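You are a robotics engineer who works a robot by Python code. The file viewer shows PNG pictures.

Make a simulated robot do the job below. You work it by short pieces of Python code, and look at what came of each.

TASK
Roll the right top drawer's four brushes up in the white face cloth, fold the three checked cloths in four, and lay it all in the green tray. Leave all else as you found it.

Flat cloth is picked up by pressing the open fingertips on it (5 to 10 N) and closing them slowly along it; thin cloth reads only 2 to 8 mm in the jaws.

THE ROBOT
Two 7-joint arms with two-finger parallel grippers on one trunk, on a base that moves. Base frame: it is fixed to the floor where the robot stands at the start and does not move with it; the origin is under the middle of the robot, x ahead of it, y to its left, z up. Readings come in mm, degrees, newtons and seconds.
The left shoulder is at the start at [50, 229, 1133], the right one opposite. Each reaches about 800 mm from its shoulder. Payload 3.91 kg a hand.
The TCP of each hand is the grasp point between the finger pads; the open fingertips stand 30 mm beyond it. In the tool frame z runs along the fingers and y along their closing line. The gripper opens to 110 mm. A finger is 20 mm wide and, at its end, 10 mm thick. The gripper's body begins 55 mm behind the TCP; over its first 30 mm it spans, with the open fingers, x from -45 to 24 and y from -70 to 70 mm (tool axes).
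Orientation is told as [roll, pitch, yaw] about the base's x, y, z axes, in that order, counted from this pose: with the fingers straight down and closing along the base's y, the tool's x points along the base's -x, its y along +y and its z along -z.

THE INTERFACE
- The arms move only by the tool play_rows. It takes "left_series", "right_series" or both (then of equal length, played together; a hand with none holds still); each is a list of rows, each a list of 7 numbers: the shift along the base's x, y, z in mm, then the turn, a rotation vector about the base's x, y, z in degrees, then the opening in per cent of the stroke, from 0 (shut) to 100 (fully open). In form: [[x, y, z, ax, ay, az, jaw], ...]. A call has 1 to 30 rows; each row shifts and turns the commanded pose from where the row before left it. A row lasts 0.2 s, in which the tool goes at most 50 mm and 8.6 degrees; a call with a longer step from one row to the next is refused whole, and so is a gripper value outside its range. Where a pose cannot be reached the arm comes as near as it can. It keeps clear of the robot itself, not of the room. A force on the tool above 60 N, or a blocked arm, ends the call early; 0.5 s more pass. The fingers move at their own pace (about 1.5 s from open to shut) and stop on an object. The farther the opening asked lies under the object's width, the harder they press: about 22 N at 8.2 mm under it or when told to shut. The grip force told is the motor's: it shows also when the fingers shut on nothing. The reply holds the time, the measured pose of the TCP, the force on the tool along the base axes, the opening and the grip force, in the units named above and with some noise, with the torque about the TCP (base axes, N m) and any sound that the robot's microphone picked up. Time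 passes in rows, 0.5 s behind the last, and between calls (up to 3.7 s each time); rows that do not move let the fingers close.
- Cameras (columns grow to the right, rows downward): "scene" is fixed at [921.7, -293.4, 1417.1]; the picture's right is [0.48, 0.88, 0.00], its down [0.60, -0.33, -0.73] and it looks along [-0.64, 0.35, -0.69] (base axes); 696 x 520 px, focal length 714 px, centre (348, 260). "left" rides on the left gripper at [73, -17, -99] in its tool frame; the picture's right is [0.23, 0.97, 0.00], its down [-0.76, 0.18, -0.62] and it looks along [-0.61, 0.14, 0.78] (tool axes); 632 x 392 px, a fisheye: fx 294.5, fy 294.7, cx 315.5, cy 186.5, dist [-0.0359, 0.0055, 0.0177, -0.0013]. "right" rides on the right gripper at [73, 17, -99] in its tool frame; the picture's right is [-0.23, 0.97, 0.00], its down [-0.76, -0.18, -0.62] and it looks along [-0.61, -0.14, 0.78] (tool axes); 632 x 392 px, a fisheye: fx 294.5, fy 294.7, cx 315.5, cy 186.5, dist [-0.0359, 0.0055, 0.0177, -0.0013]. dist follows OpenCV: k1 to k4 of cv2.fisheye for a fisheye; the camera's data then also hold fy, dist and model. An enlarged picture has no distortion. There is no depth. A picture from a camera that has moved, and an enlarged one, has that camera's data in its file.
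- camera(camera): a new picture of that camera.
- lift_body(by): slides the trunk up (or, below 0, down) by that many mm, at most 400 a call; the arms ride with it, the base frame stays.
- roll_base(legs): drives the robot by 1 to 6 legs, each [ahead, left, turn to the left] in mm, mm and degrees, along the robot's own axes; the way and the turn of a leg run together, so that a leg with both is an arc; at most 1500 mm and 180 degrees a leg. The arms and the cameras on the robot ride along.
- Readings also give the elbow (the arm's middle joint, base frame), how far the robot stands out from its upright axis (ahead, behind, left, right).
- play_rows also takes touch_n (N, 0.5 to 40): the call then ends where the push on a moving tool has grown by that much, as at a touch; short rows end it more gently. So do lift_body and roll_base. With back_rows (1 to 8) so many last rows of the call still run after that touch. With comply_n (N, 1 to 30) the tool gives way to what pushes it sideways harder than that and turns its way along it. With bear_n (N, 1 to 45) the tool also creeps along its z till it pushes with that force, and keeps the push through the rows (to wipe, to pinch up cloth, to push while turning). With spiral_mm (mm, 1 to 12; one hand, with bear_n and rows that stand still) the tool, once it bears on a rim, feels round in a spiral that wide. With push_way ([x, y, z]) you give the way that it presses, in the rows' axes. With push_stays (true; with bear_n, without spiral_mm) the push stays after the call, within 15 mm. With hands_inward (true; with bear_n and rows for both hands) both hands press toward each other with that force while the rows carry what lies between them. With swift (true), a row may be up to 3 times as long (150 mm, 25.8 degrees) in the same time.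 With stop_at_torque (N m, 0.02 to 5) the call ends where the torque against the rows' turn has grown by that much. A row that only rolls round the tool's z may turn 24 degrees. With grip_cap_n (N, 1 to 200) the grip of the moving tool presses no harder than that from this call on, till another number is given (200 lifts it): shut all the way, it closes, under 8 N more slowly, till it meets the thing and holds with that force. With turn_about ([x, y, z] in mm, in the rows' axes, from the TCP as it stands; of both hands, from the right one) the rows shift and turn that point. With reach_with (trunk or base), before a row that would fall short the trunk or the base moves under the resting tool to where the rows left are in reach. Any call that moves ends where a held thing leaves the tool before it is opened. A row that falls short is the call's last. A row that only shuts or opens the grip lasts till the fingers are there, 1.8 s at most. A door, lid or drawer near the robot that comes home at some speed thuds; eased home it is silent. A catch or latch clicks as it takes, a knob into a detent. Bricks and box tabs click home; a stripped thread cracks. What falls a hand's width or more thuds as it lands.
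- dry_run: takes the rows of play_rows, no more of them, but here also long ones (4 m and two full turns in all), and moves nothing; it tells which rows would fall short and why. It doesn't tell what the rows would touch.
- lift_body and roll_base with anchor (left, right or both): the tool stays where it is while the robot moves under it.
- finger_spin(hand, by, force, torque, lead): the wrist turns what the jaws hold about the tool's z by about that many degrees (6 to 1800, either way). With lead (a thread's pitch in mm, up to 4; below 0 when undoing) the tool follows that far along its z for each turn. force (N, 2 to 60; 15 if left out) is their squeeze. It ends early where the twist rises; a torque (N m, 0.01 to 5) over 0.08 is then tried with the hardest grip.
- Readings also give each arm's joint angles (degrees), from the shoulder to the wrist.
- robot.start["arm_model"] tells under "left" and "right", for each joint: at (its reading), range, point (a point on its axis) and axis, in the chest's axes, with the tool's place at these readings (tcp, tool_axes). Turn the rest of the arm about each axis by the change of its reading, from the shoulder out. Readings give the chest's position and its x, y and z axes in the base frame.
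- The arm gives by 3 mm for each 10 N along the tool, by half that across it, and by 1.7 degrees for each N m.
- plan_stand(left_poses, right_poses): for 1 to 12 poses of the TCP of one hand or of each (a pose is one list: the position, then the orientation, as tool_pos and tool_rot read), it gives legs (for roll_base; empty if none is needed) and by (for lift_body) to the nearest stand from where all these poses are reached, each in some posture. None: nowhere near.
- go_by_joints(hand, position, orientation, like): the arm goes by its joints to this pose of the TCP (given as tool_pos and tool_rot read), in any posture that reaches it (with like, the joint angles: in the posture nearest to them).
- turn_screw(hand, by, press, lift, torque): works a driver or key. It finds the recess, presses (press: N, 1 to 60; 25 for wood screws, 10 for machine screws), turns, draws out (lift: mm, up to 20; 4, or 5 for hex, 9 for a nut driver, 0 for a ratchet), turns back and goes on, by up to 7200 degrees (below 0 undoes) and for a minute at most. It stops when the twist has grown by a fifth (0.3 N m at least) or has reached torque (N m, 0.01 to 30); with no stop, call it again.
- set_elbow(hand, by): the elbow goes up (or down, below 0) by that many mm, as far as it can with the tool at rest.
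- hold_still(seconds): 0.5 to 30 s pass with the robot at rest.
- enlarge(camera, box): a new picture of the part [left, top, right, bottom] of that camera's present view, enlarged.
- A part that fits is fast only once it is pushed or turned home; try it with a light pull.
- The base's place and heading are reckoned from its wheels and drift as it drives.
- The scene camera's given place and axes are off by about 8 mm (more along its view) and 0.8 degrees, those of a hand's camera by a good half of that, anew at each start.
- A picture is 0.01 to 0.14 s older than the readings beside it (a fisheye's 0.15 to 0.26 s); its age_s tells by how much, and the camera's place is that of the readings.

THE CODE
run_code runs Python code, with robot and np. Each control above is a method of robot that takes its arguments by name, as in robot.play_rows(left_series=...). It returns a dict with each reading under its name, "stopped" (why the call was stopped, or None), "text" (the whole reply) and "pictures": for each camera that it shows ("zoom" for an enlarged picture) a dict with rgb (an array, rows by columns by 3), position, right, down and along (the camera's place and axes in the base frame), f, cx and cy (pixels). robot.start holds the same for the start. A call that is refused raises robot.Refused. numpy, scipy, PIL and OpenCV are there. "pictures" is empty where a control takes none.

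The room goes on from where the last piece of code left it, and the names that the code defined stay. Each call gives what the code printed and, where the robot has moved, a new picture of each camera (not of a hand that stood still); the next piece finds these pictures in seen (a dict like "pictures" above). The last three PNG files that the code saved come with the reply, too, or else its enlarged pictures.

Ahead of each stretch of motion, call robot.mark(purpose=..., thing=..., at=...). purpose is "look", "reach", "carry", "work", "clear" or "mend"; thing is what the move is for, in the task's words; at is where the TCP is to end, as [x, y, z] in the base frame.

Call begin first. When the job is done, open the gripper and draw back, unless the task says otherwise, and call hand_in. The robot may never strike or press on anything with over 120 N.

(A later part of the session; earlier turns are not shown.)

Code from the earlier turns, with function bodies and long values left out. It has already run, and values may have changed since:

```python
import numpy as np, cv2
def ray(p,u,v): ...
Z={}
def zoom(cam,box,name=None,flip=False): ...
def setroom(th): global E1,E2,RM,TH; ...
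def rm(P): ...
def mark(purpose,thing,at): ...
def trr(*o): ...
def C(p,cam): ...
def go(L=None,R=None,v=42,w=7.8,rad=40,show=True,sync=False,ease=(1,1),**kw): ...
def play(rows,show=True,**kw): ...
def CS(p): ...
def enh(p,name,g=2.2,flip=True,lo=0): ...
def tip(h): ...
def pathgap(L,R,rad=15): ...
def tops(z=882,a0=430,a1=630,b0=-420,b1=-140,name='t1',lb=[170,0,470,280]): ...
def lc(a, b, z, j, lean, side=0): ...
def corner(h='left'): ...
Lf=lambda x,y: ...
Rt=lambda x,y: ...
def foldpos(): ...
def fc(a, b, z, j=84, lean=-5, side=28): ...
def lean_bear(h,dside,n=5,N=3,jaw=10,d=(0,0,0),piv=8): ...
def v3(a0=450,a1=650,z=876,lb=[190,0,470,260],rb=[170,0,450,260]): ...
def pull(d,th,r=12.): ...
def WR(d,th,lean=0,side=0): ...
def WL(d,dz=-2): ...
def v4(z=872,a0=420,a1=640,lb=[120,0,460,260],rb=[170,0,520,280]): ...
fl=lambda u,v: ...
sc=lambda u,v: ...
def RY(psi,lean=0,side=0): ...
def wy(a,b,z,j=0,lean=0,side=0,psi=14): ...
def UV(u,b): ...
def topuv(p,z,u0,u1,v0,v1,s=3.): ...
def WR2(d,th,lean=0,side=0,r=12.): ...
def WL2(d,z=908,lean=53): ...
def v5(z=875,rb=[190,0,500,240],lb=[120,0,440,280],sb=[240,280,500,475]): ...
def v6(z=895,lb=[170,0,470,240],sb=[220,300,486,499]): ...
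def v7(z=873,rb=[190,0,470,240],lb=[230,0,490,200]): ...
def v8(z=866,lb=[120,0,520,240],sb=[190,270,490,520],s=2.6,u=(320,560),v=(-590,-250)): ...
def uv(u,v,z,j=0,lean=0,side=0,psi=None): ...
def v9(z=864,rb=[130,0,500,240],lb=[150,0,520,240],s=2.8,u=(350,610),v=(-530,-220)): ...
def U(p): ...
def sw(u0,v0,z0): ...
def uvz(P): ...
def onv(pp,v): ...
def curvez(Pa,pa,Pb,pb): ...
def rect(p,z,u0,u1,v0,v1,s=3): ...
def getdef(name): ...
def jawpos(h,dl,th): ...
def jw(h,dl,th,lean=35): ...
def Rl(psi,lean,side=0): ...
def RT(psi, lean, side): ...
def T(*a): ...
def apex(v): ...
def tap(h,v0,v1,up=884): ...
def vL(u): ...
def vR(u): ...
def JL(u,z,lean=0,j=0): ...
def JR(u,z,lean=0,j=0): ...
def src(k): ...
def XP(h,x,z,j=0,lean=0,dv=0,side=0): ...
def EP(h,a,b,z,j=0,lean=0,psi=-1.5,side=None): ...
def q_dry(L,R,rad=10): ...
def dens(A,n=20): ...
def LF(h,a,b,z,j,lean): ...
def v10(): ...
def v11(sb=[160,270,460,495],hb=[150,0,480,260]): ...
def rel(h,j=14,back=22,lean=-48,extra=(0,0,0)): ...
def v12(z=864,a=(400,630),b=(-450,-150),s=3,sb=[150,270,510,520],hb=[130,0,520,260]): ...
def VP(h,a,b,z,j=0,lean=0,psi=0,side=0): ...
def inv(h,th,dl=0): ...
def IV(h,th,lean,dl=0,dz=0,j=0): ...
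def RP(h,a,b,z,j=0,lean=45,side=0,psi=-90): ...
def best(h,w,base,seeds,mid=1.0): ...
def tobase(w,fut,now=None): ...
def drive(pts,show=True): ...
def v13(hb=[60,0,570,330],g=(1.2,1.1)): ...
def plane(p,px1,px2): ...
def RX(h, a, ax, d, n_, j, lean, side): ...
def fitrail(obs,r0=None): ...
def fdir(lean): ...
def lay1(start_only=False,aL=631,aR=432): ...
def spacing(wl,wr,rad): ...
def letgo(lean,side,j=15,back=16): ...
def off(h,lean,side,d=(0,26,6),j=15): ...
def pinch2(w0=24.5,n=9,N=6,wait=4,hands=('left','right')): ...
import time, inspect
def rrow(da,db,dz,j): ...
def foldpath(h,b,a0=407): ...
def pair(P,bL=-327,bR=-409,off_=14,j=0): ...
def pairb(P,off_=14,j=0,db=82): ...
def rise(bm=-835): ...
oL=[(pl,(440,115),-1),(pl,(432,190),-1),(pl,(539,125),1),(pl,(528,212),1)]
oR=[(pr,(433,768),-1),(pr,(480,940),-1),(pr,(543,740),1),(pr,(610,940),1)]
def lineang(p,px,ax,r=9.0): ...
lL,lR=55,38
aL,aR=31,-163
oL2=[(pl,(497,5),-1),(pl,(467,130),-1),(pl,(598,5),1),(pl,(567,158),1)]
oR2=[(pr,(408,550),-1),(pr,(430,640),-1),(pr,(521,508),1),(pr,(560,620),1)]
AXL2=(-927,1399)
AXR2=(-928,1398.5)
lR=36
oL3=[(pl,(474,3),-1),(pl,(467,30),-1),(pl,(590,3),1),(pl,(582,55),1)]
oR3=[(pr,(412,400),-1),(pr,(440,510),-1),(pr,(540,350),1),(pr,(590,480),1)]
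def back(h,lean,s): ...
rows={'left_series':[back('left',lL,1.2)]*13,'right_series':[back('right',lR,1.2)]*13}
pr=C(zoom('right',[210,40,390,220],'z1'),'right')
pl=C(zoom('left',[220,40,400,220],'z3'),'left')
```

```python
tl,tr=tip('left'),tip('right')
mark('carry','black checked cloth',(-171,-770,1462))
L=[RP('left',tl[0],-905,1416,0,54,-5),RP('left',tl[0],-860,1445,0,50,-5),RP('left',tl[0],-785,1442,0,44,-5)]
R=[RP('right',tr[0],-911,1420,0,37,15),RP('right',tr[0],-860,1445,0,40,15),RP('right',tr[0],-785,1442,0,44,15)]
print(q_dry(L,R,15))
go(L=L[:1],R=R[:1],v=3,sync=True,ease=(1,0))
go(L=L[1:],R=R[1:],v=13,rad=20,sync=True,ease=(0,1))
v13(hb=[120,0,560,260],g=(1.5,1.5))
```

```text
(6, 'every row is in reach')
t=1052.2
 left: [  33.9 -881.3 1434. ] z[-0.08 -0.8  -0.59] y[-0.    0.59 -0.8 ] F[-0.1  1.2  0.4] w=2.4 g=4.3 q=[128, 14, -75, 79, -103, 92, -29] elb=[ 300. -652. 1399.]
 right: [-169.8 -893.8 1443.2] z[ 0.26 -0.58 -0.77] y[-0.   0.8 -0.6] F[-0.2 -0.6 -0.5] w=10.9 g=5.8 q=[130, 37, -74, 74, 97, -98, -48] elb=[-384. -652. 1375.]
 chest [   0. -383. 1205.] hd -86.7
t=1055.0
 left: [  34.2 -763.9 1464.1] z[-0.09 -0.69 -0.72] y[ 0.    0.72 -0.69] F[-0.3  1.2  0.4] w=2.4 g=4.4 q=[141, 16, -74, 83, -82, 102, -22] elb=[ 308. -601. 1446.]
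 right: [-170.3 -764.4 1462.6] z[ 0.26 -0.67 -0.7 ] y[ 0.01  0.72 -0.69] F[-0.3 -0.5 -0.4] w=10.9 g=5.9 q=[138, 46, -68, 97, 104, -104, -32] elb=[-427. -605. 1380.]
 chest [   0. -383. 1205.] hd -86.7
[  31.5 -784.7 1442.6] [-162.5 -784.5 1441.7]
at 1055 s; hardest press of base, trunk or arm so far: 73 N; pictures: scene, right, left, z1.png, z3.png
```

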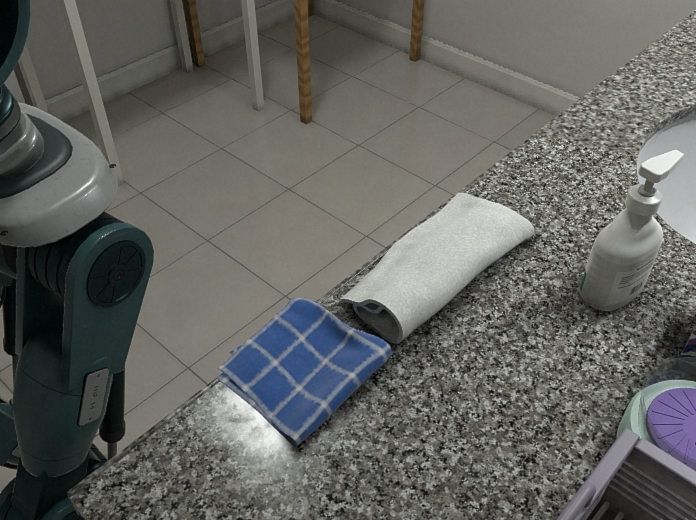

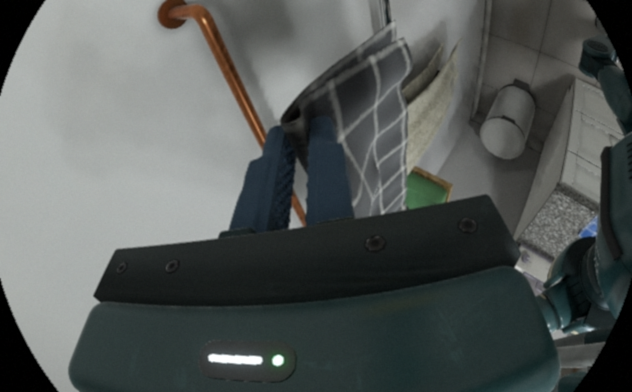

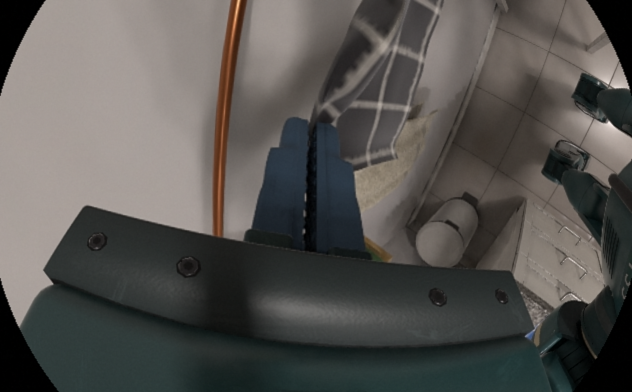

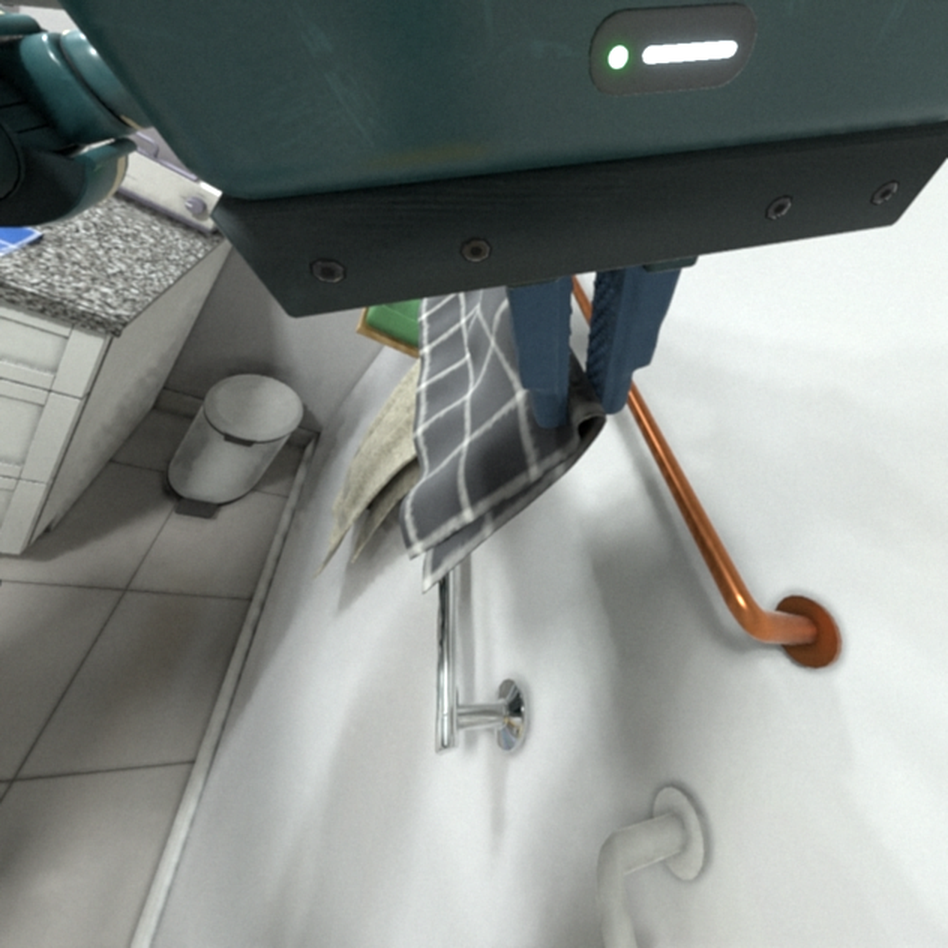

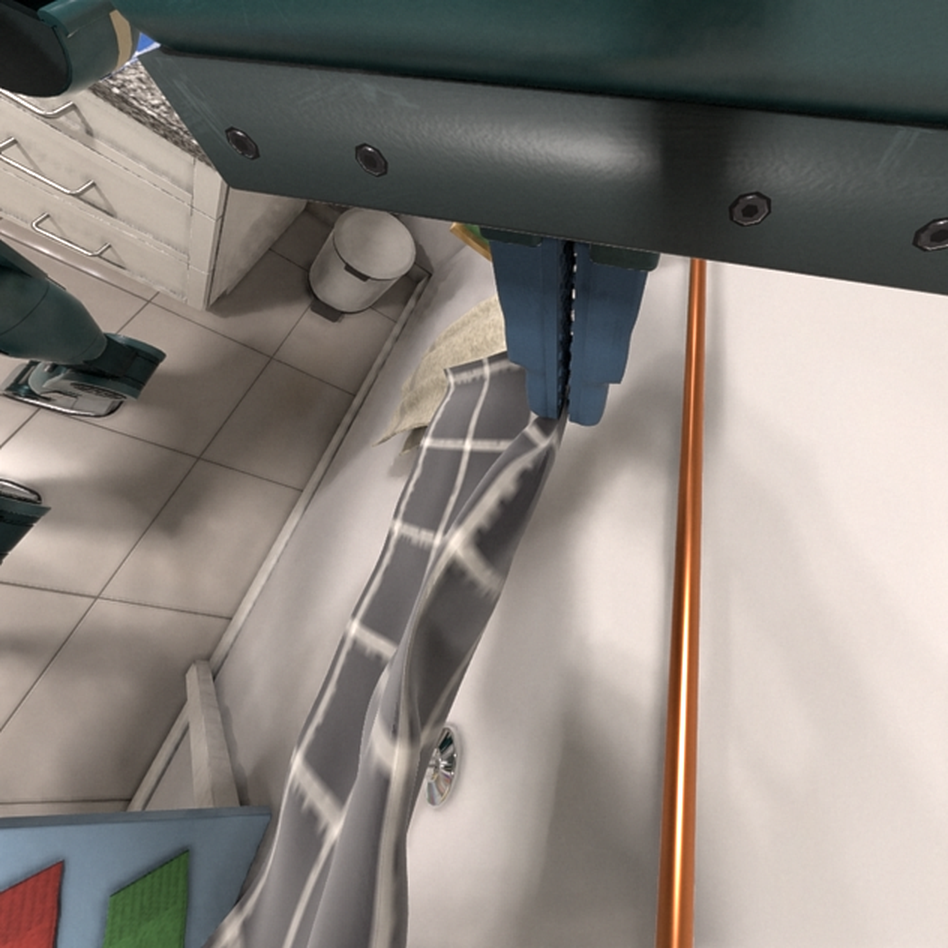

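```python
STL2=(45,-200,-45)
wl,wr=lay1(aL=609,aR=409)
wl2=wl+[RP('left',609,-540,908,0,30,10),RP('left',609,-495,885,0,34,10),RP('left',609,-378,869,0,38,10)]
wr2=wr+[RP('right',409,-540,908,0,30,35),RP('right',409,-495,885,0,34,35),RP('right',409,-378,872,0,38,35)]
print(q_dry([tobase(w,STL2) for w in wl2],[tobase(w,STL2) for w in wr2],20))
mark('carry','black checked cloth',(392,-363,892))
drive([STL2])
print(tip('left'),tip('right'),q_dry(wl2,wr2,20),np.round(spacing(wl2,wr2)) if True else '')
```

```text
(21, 'every row is in reach')
t=1058.0
 left: [ 321.4 -466.7 1463.8] z[ 0.39 -0.58 -0.72] y[-0.47  0.54 -0.69] F[-0.9  0.8  0.3] w=2.4 g=4.5 q=[141, 16, -74, 83, -82, 102, -23] elb=[ 418. -165. 1446.]
 right: [ 168.2 -601.8 1462.6] z[ 0.64 -0.34 -0.69] y[-0.47  0.54 -0.7 ] F[ 0.  -0.5 -0.2] w=10.9 g=5.6 q=[138, 46, -68, 97, 103, -104, -32] elb=[-130. -653. 1380.]
 chest [  44. -203. 1205.] hd -45.3
Traceback (most recent call last):
  File "code525", line 8, in <module>
    print(tip('left'),tip('right'),q_dry(wl2,wr2,20),np.round(spacing(wl2,wr2)) if True else '')
                                                              ~~~~~~~^^^^^^^^^
TypeError: spacing() missing 1 required positional argument: 'rad'
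at 1058 s; hardest press of base, trunk or arm so far: 73 N; pictures: scene, right, left
```

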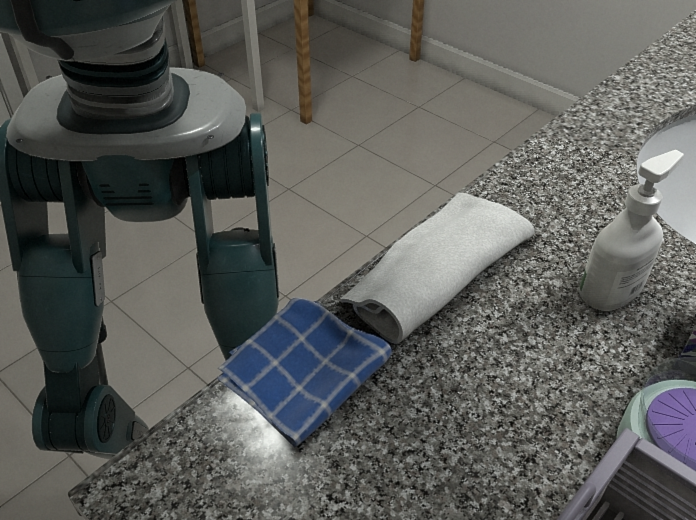

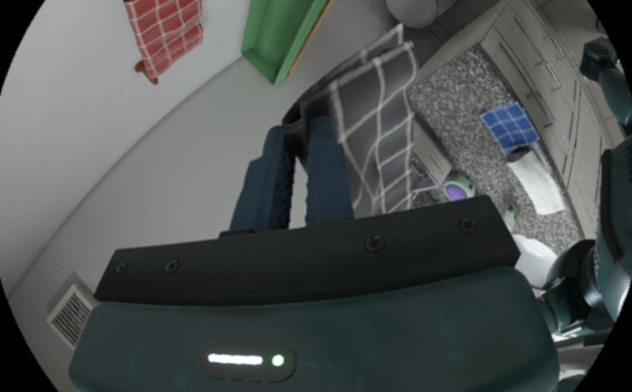

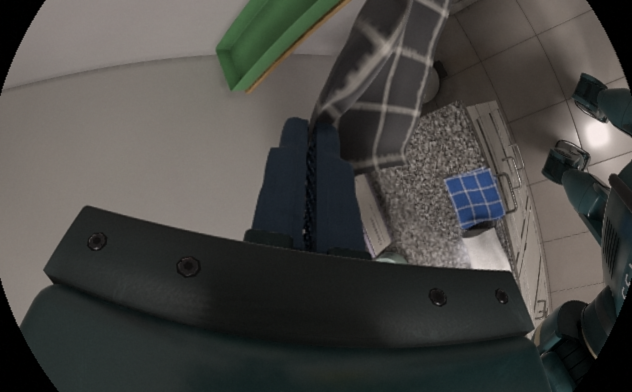

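```python
TR1=C(zoom('right',[110,0,350,110],'z1'),'right'); TL1=C(zoom('left',[200,0,360,110],'z3'),'left')
enh(Z['z1'],'z1',1.2,True); enh(Z['z3'],'z3',1.2,True)
print(tip('left'),tip('right'),q_dry(wl2,wr2,20)); print(np.round(spacing(wl,wr,40)))
```

```text
[ 333.2 -484.  1442.3] [ 187.2 -611.9 1441.8] (21, 'every row is in reach')
[194. 187. 184. 185. 191. 199. 200. 200. 200. 200. 200.]
at 1058 s; hardest press of base, trunk or arm so far: 73 N; pictures: scene, z1.png, z3.png
```

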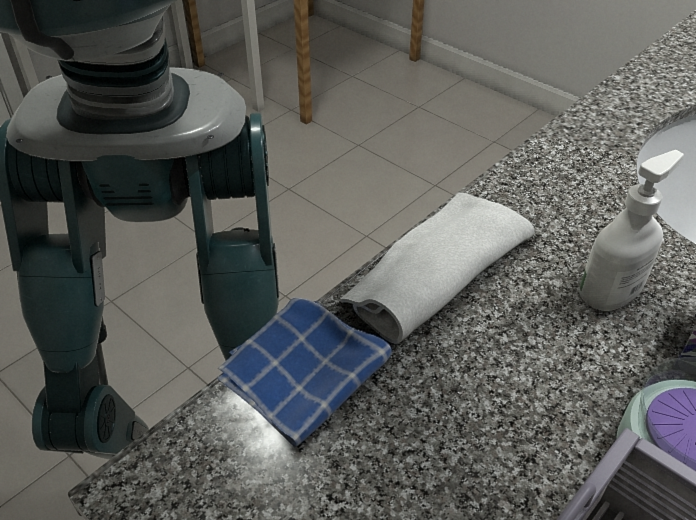

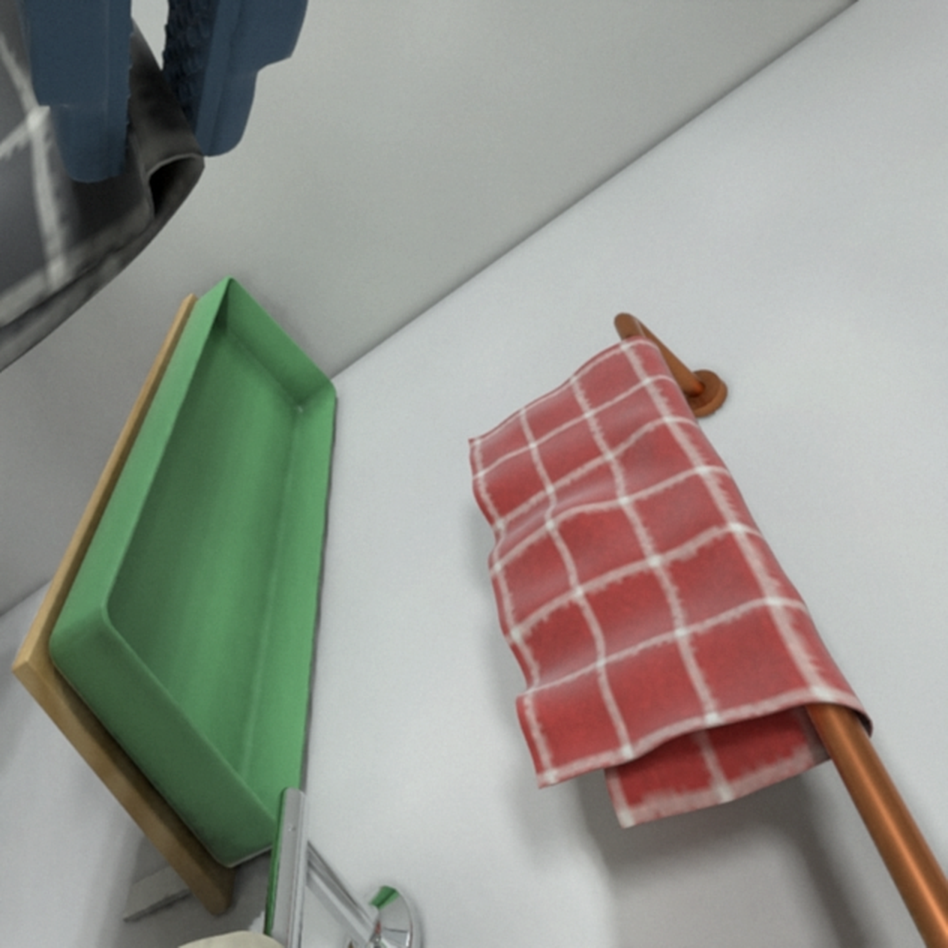

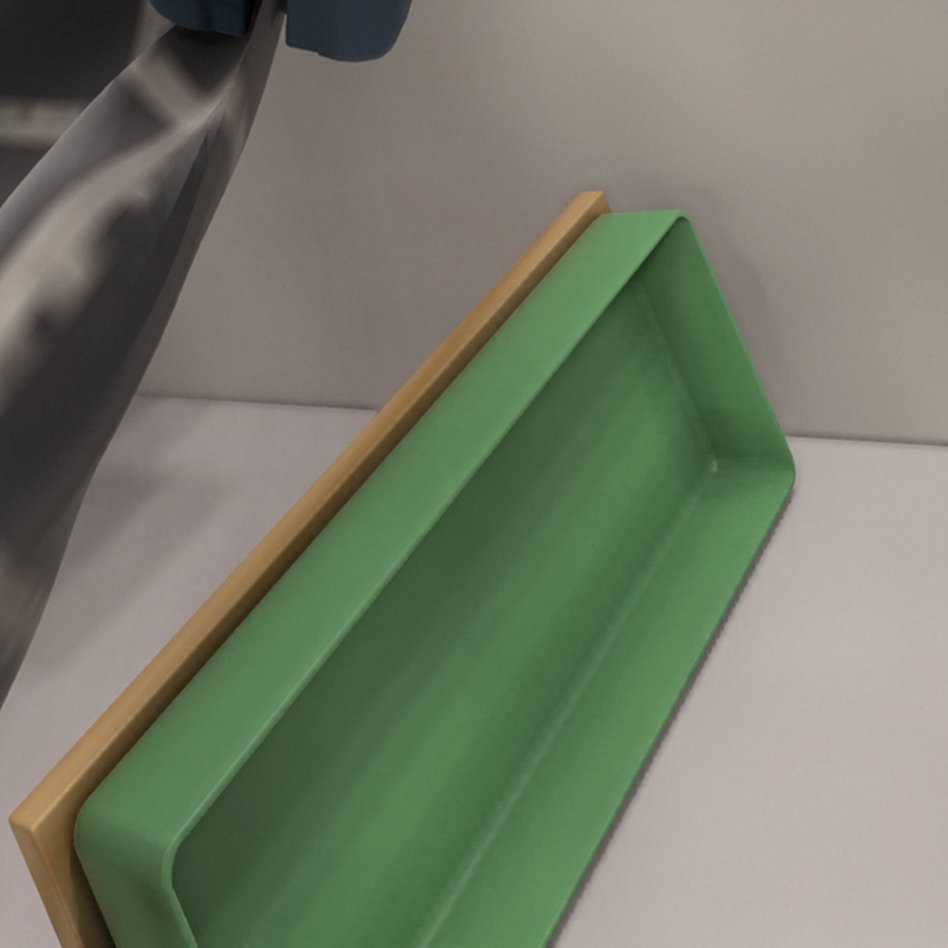

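```python
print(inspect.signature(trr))
TRAYOBS=dict(ff=((229,279),(683,210)),bf=((335,385),(795,470)),fn=((105,612),(163,865)),fnb=((52,650),(76,830)))
def tri2(p1,x1,p2,x2):
    A=np.zeros((3,3)); b_=np.zeros(3); rs=[]
    for p,x in((p1,x1),(p2,x2)):
        c,d=ray(p,*fl(*x)); c=rm(c); d=RM.T@d; d/=np.linalg.norm(d); M=np.eye(3)-np.outer(d,d); A+=M; b_+=M@c; rs.append((M,c))
    P=np.linalg.solve(A,b_); return P.round(),[round(float(np.linalg.norm(M@(P-c))),1) for M,c in rs]
for k,(x1,x2) in TRAYOBS.items(): print(k,tri2(TR1,x1,TL1,x2))
go(L=wl,R=wr,v=34,rad=40,sync=True)
v13(hb=[120,0,560,260],g=(1.5,1.5))
```

```text
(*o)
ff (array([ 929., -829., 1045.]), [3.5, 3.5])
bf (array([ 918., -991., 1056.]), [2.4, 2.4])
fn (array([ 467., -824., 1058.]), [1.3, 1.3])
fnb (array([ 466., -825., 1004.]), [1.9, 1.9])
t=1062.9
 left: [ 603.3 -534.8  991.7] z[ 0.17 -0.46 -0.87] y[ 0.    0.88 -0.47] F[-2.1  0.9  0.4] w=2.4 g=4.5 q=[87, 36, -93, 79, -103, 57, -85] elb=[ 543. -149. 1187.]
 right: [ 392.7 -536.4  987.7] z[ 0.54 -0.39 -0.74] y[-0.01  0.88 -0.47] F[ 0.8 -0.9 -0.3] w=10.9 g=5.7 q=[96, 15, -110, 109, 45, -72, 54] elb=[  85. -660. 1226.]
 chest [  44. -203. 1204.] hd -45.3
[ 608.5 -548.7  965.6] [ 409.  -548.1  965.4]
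at 1063 s; hardest press of base, trunk or arm so far: 73 N; pictures: scene, right, left, z1.png, z3.png
```

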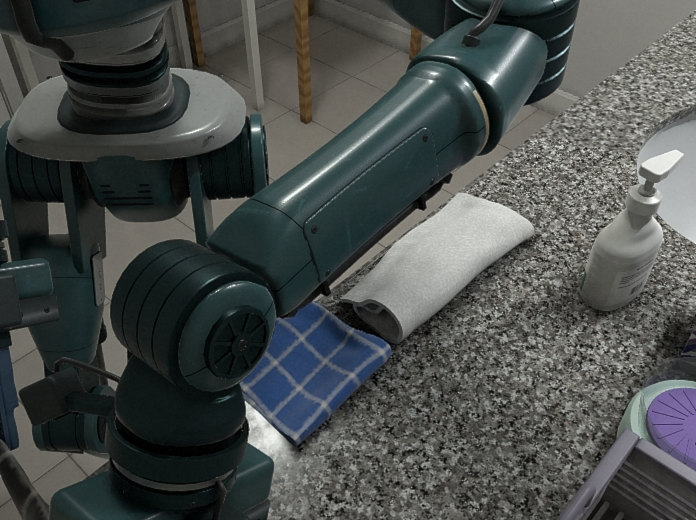

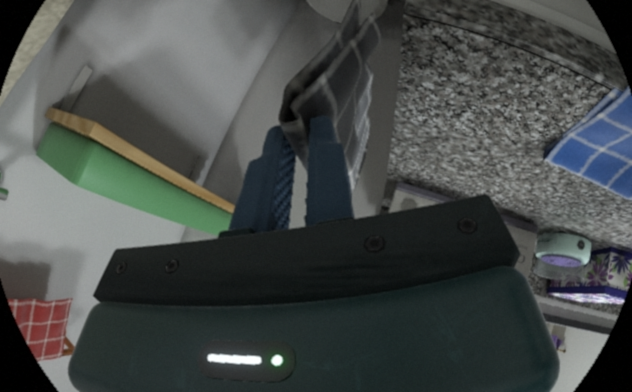

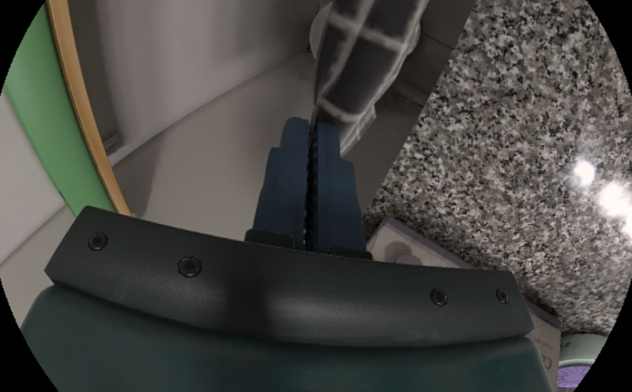

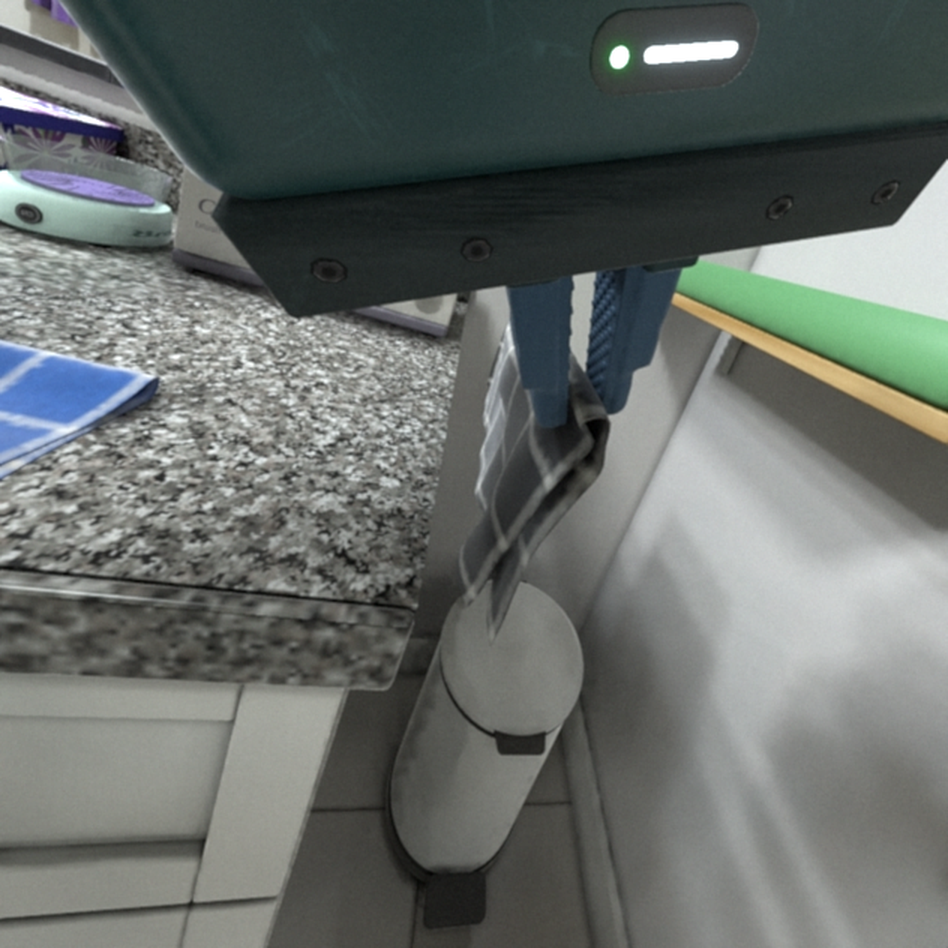

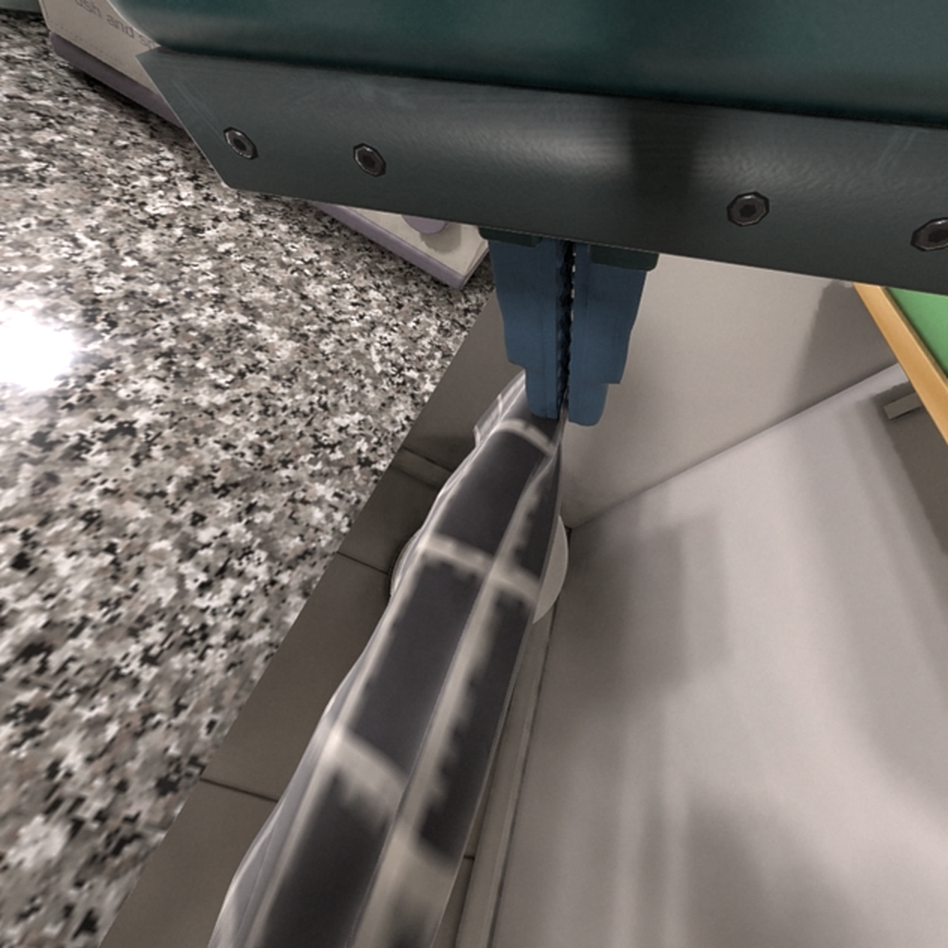

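```python
L=[RP('left',611,-540,908,0,30,10),RP('left',611,-495,887,0,36,10),RP('left',611,-382,872,0,42,10)]
R=[RP('right',409,-540,908,0,30,35),RP('right',409,-495,889,0,36,35),RP('right',409,-382,878,0,42,35)]
go(L=L,R=R,v=15,rad=20,sync=True)
v12(z=861,a=(360,660),b=(-530,-330),hb=[60,0,570,330])
```

```text
t=1066.8
 left: [ 606.3 -362.1  894.1] z[ 0.17 -0.66 -0.74] y[ 0.    0.75 -0.66] F[-2.6  0.8  0.4] w=2.4 g=4.0 q=[69, 68, -96, 104, -120, 26, -81] elb=[ 528.   33. 1156.]
 right: [ 392.6 -366.2  896.5] z[ 0.57 -0.55 -0.61] y[ 0.01  0.74 -0.67] F[ 1.6 -0.9 -0.4] w=10.9 g=5.9 q=[75, -16, -117, 96, 27, -98, 66] elb=[ 188. -525. 1121.]
 chest [  44. -203. 1205.] hd -45.3
[ 611.5 -381.8  872. ] [ 409.8 -382.7  878.3]
at 1067 s; hardest press of base, trunk or arm so far: 73 N; pictures: scene, right, left, z1.png, z3.png, t1.png
```

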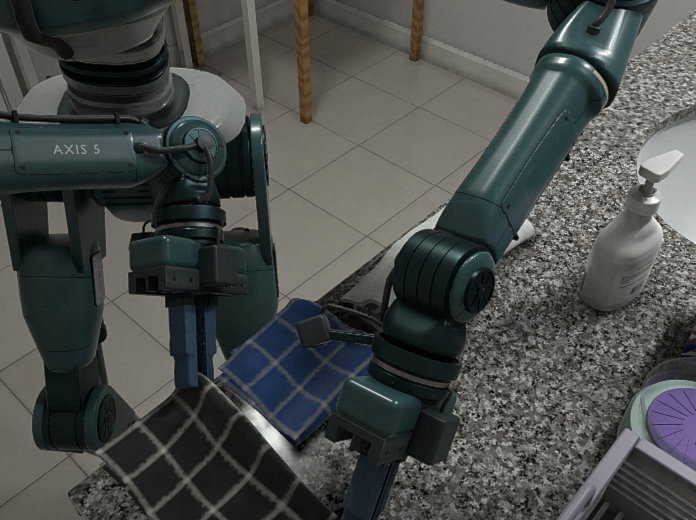

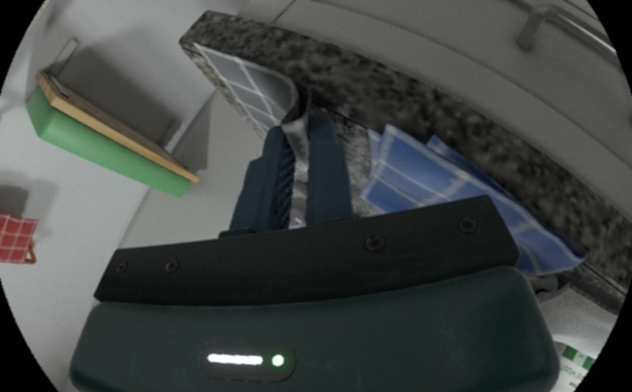

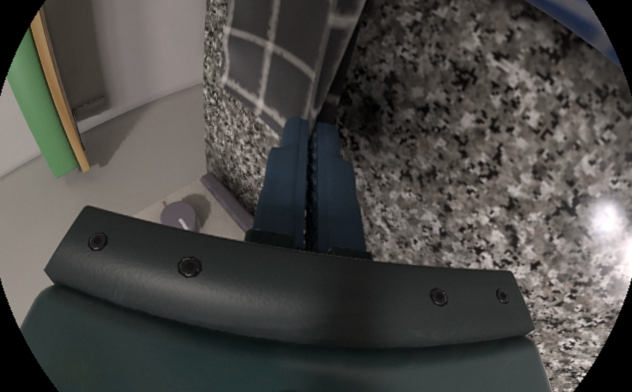

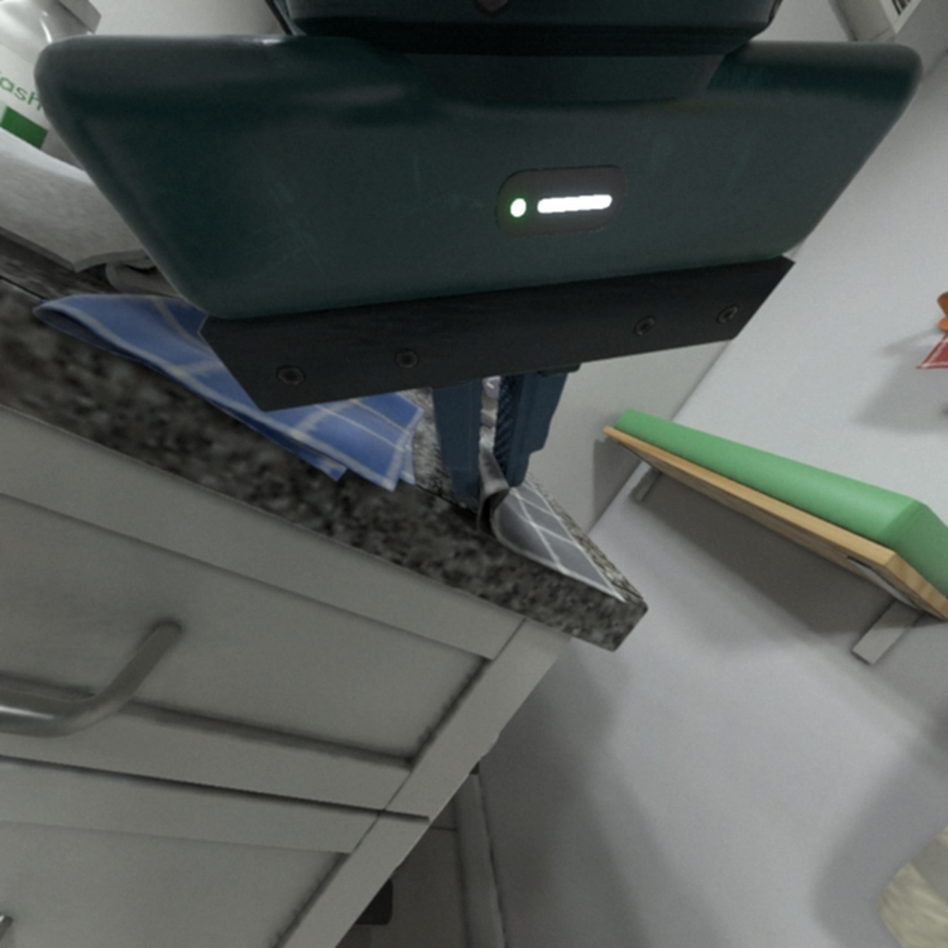

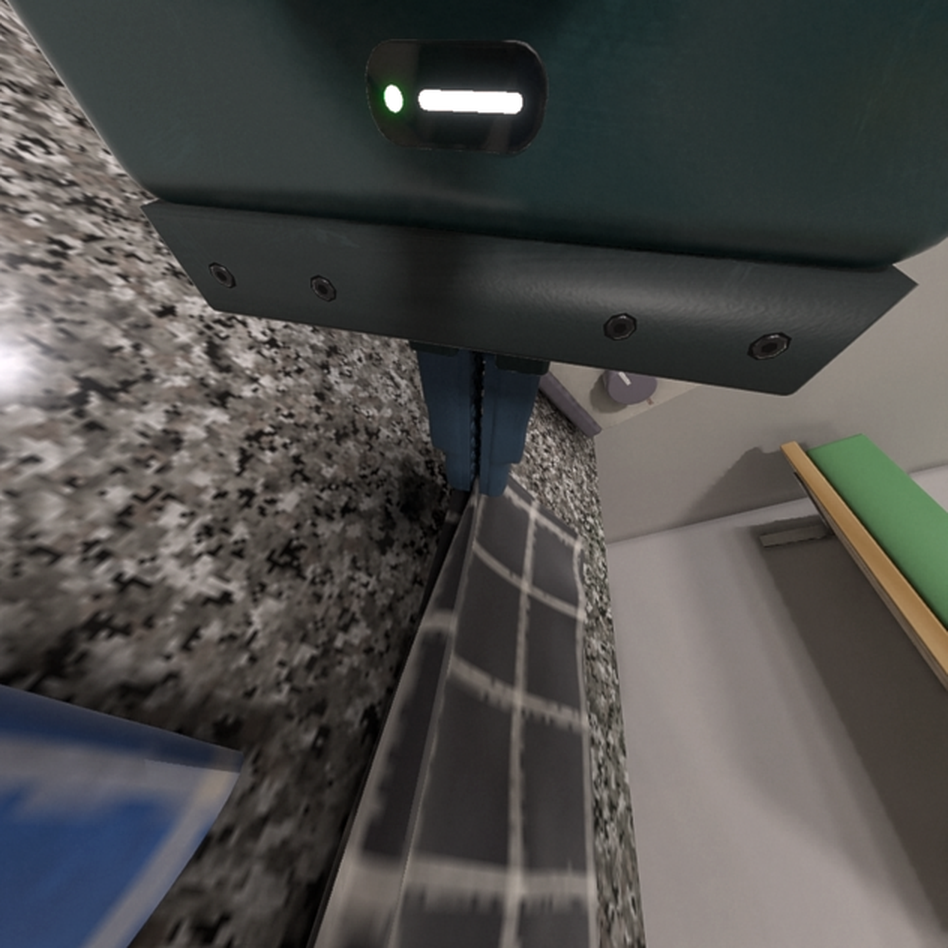

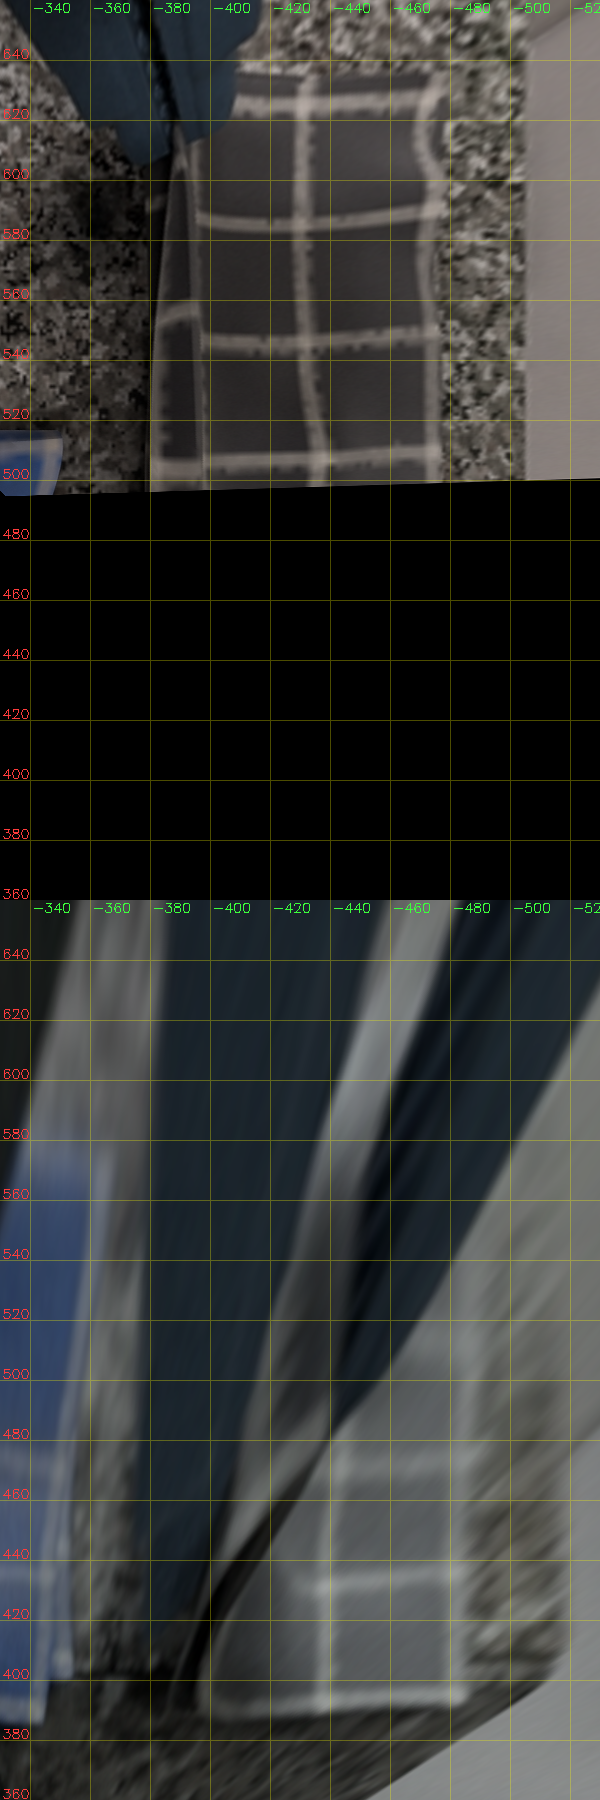

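```python
go(L=[RP('left',600,-377,870,0,44,10)],R=[RP('right',398,-378,875,0,44,35)],v=5,sync=True,show=False)
mark('clear','black checked cloth',(378,-345,925))
lean={'left':44,'right':44}; side={'left':10,'right':35}
out={}
for h,j,w0 in(('left',15,2.4),('right',20,10.9)):
    t=tip(h); f,u=fdir(44); p1=t+u*(j-w0)/2; p2=p1-f*17+np.array([0,2,0]); p3=p2+np.array([0,10,22])
    out[h]=[RP(h,*p,j,44,side[h]) for p in(p1,p2,p3)]
go(L=out['left'][:1],R=out['right'][:1],v=2,sync=True,show=False,grip_cap_n=200)
go(L=out['left'][1:],R=out['right'][1:],v=8,rad=6,sync=True)
v12(z=861,a=(360,660),b=(-530,-330),hb=[60,0,570,330]); zoom('scene',[50,280,370,520],'z2');
```

```text
t=1076.5
 left: [ 594.8 -337.3  929.1] z[ 0.18 -0.69 -0.71] y[-0.    0.72 -0.7 ] F[-0.9  0.7  0.3] w=15.3 g=0.0 q=[70, 76, -94, 112, -118, 26, -82] elb=[ 514.   70. 1171.]
 right: [ 380.  -340.4  929. ] z[ 0.57 -0.57 -0.59] y[-0.    0.72 -0.7 ] F[ 0.3 -1.  -0.2] w=20.2 g=0.1 q=[76, -20, -114, 99, 29, -106, 64] elb=[ 196. -510. 1129.]
 chest [  44. -203. 1205.] hd -45.3
[ 600.  -357.9  907.9] [ 397.2 -357.5  911.3]
at 1077 s; hardest press of base, trunk or arm so far: 73 N; pictures: scene, right, left, z3.png, t1.png, z2.png
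```

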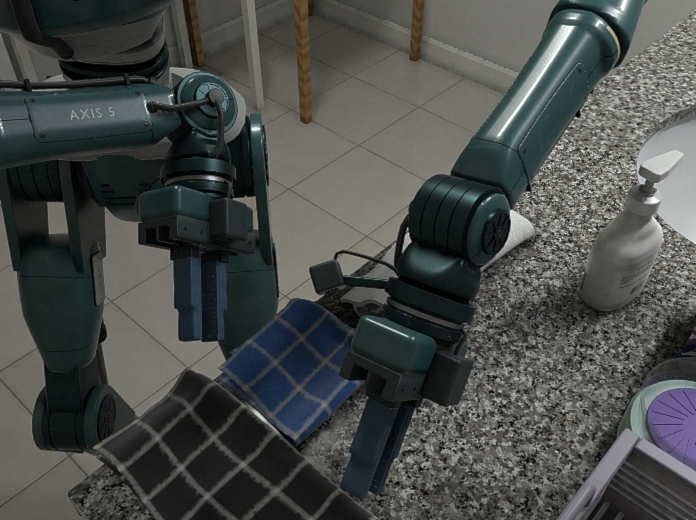

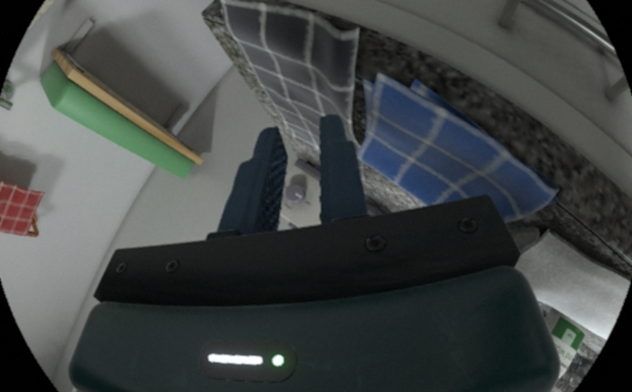

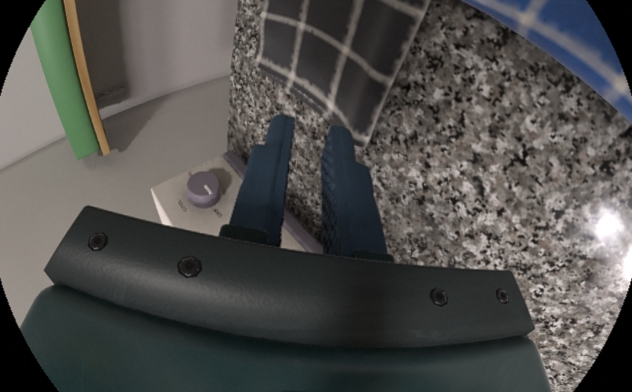

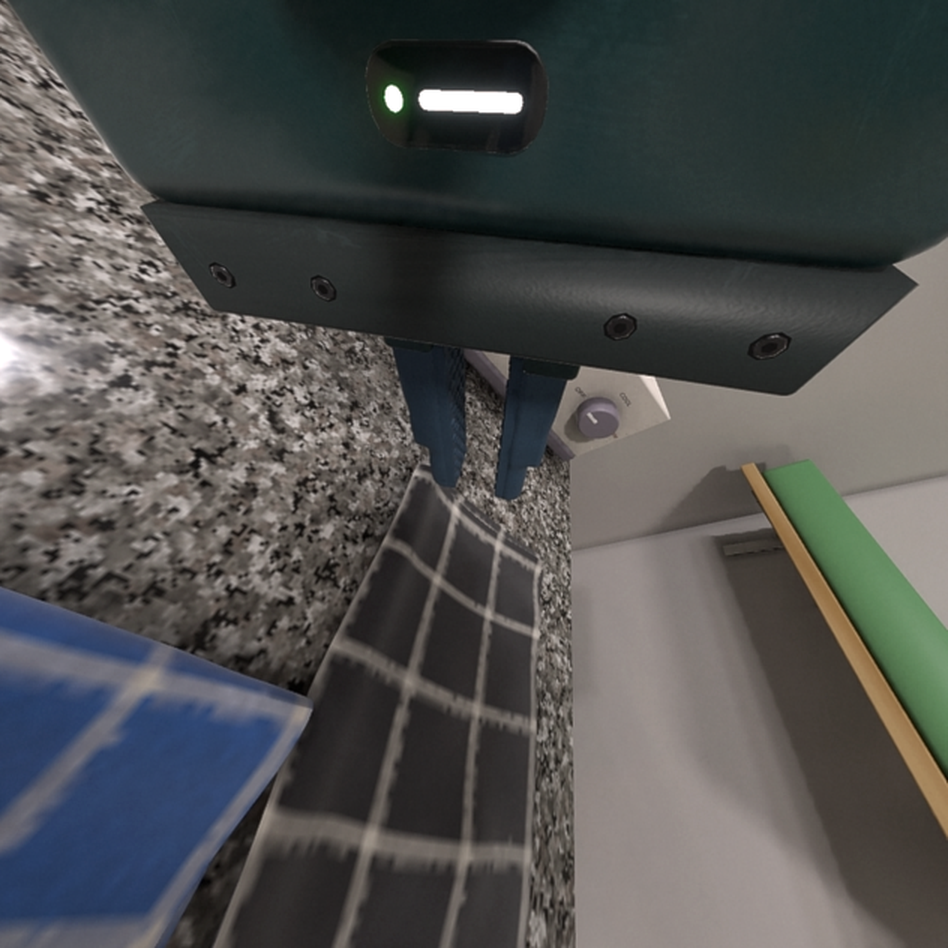

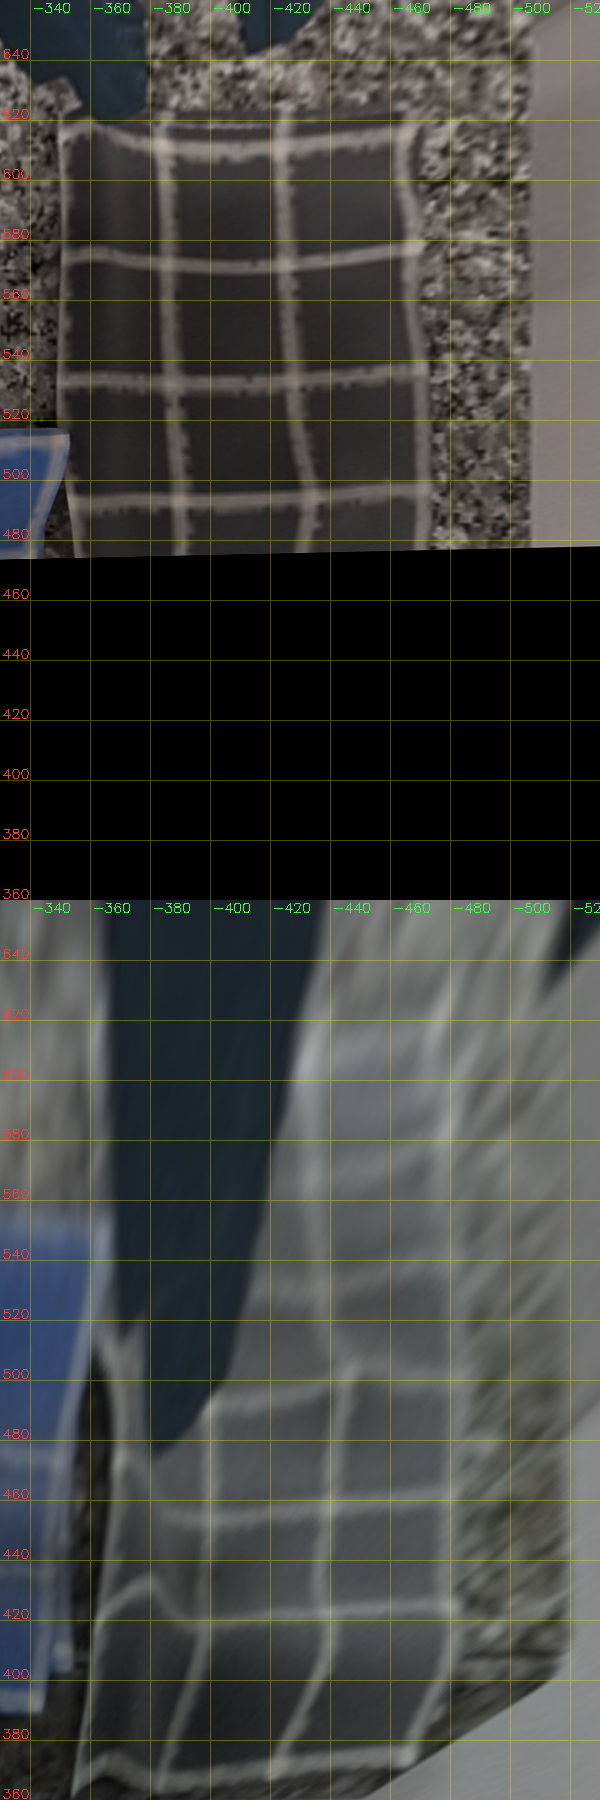

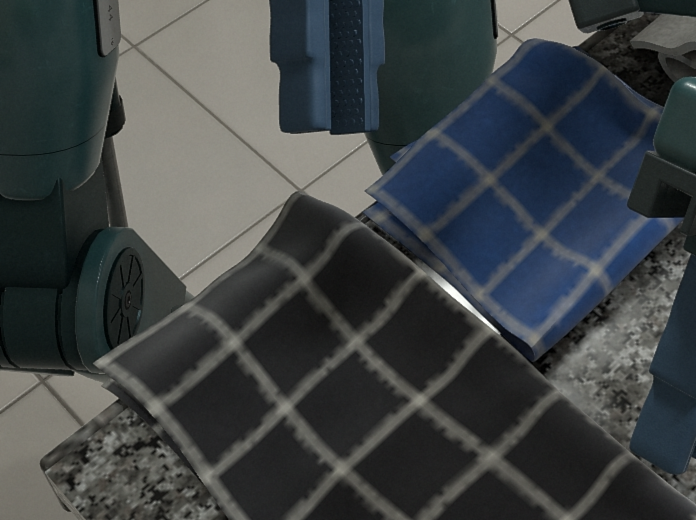

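```python
STE=(-10,-385,0); SD={'left':-31,'right':23}
preL=tobase(EP('left',372,-365,940,34,52),STE); preR=tobase(EP('right',372,-462,940,34,56),STE)
tl,tr=tip('left'),tip('right')
L=[RP('left',tl[0]-40,tl[1]-10,960,22,42,0,psi=-82),preL]
R=[RP('right',tr[0]-15,tr[1]-30,955,24,46,32,psi=-82),preR]
print(preL[0].round(),preR[0].round(),np.round(pathgap(L,R)),q_dry(L,R,30))
L2=L+[tobase(w,STE) for w in[LF('left',366,-377,830,36,68),LF('left',395,-377,870,0,68)]+foldpath('left',-300)[1:]]
R2=R+[tobase(w,STE) for w in[LF('right',366,-459,830,36,68),LF('right',395,-459,870,0,68)]+foldpath('right',-382)[1:]]
print(q_dry(L2,R2,20))
```

```text
[ 324. -435.  956.] [ 234. -520.  955.] [96. 96. 95. 94. 94. 92. 92. 91. 90. 90. 89. 84. 79. 75. 72. 71. 71. 72. 74. 76. 79.] (10, 'left hand would fall short: row 9, 10 (row 9: joint 5 at its end (1 is at the shoulder); short by 7.0 mm and 1.0 degrees; the last pose is in reach with the trunk moved by -250.0 mm; with reach_with the robot looks for a place from which the rows are in reach)')
(28, 'left hand would fall short: row 9 (row 9: joint 5 at its end (1 is at the shoulder); short by 32.0 mm and 4.0 degrees; the last pose is in reach with the trunk moved by -350.0 mm; with reach_with the robot looks for a place from which the rows are in reach)')
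at 1077 s; hardest press of base, trunk or arm so far: 73 N; pictures: scene
```

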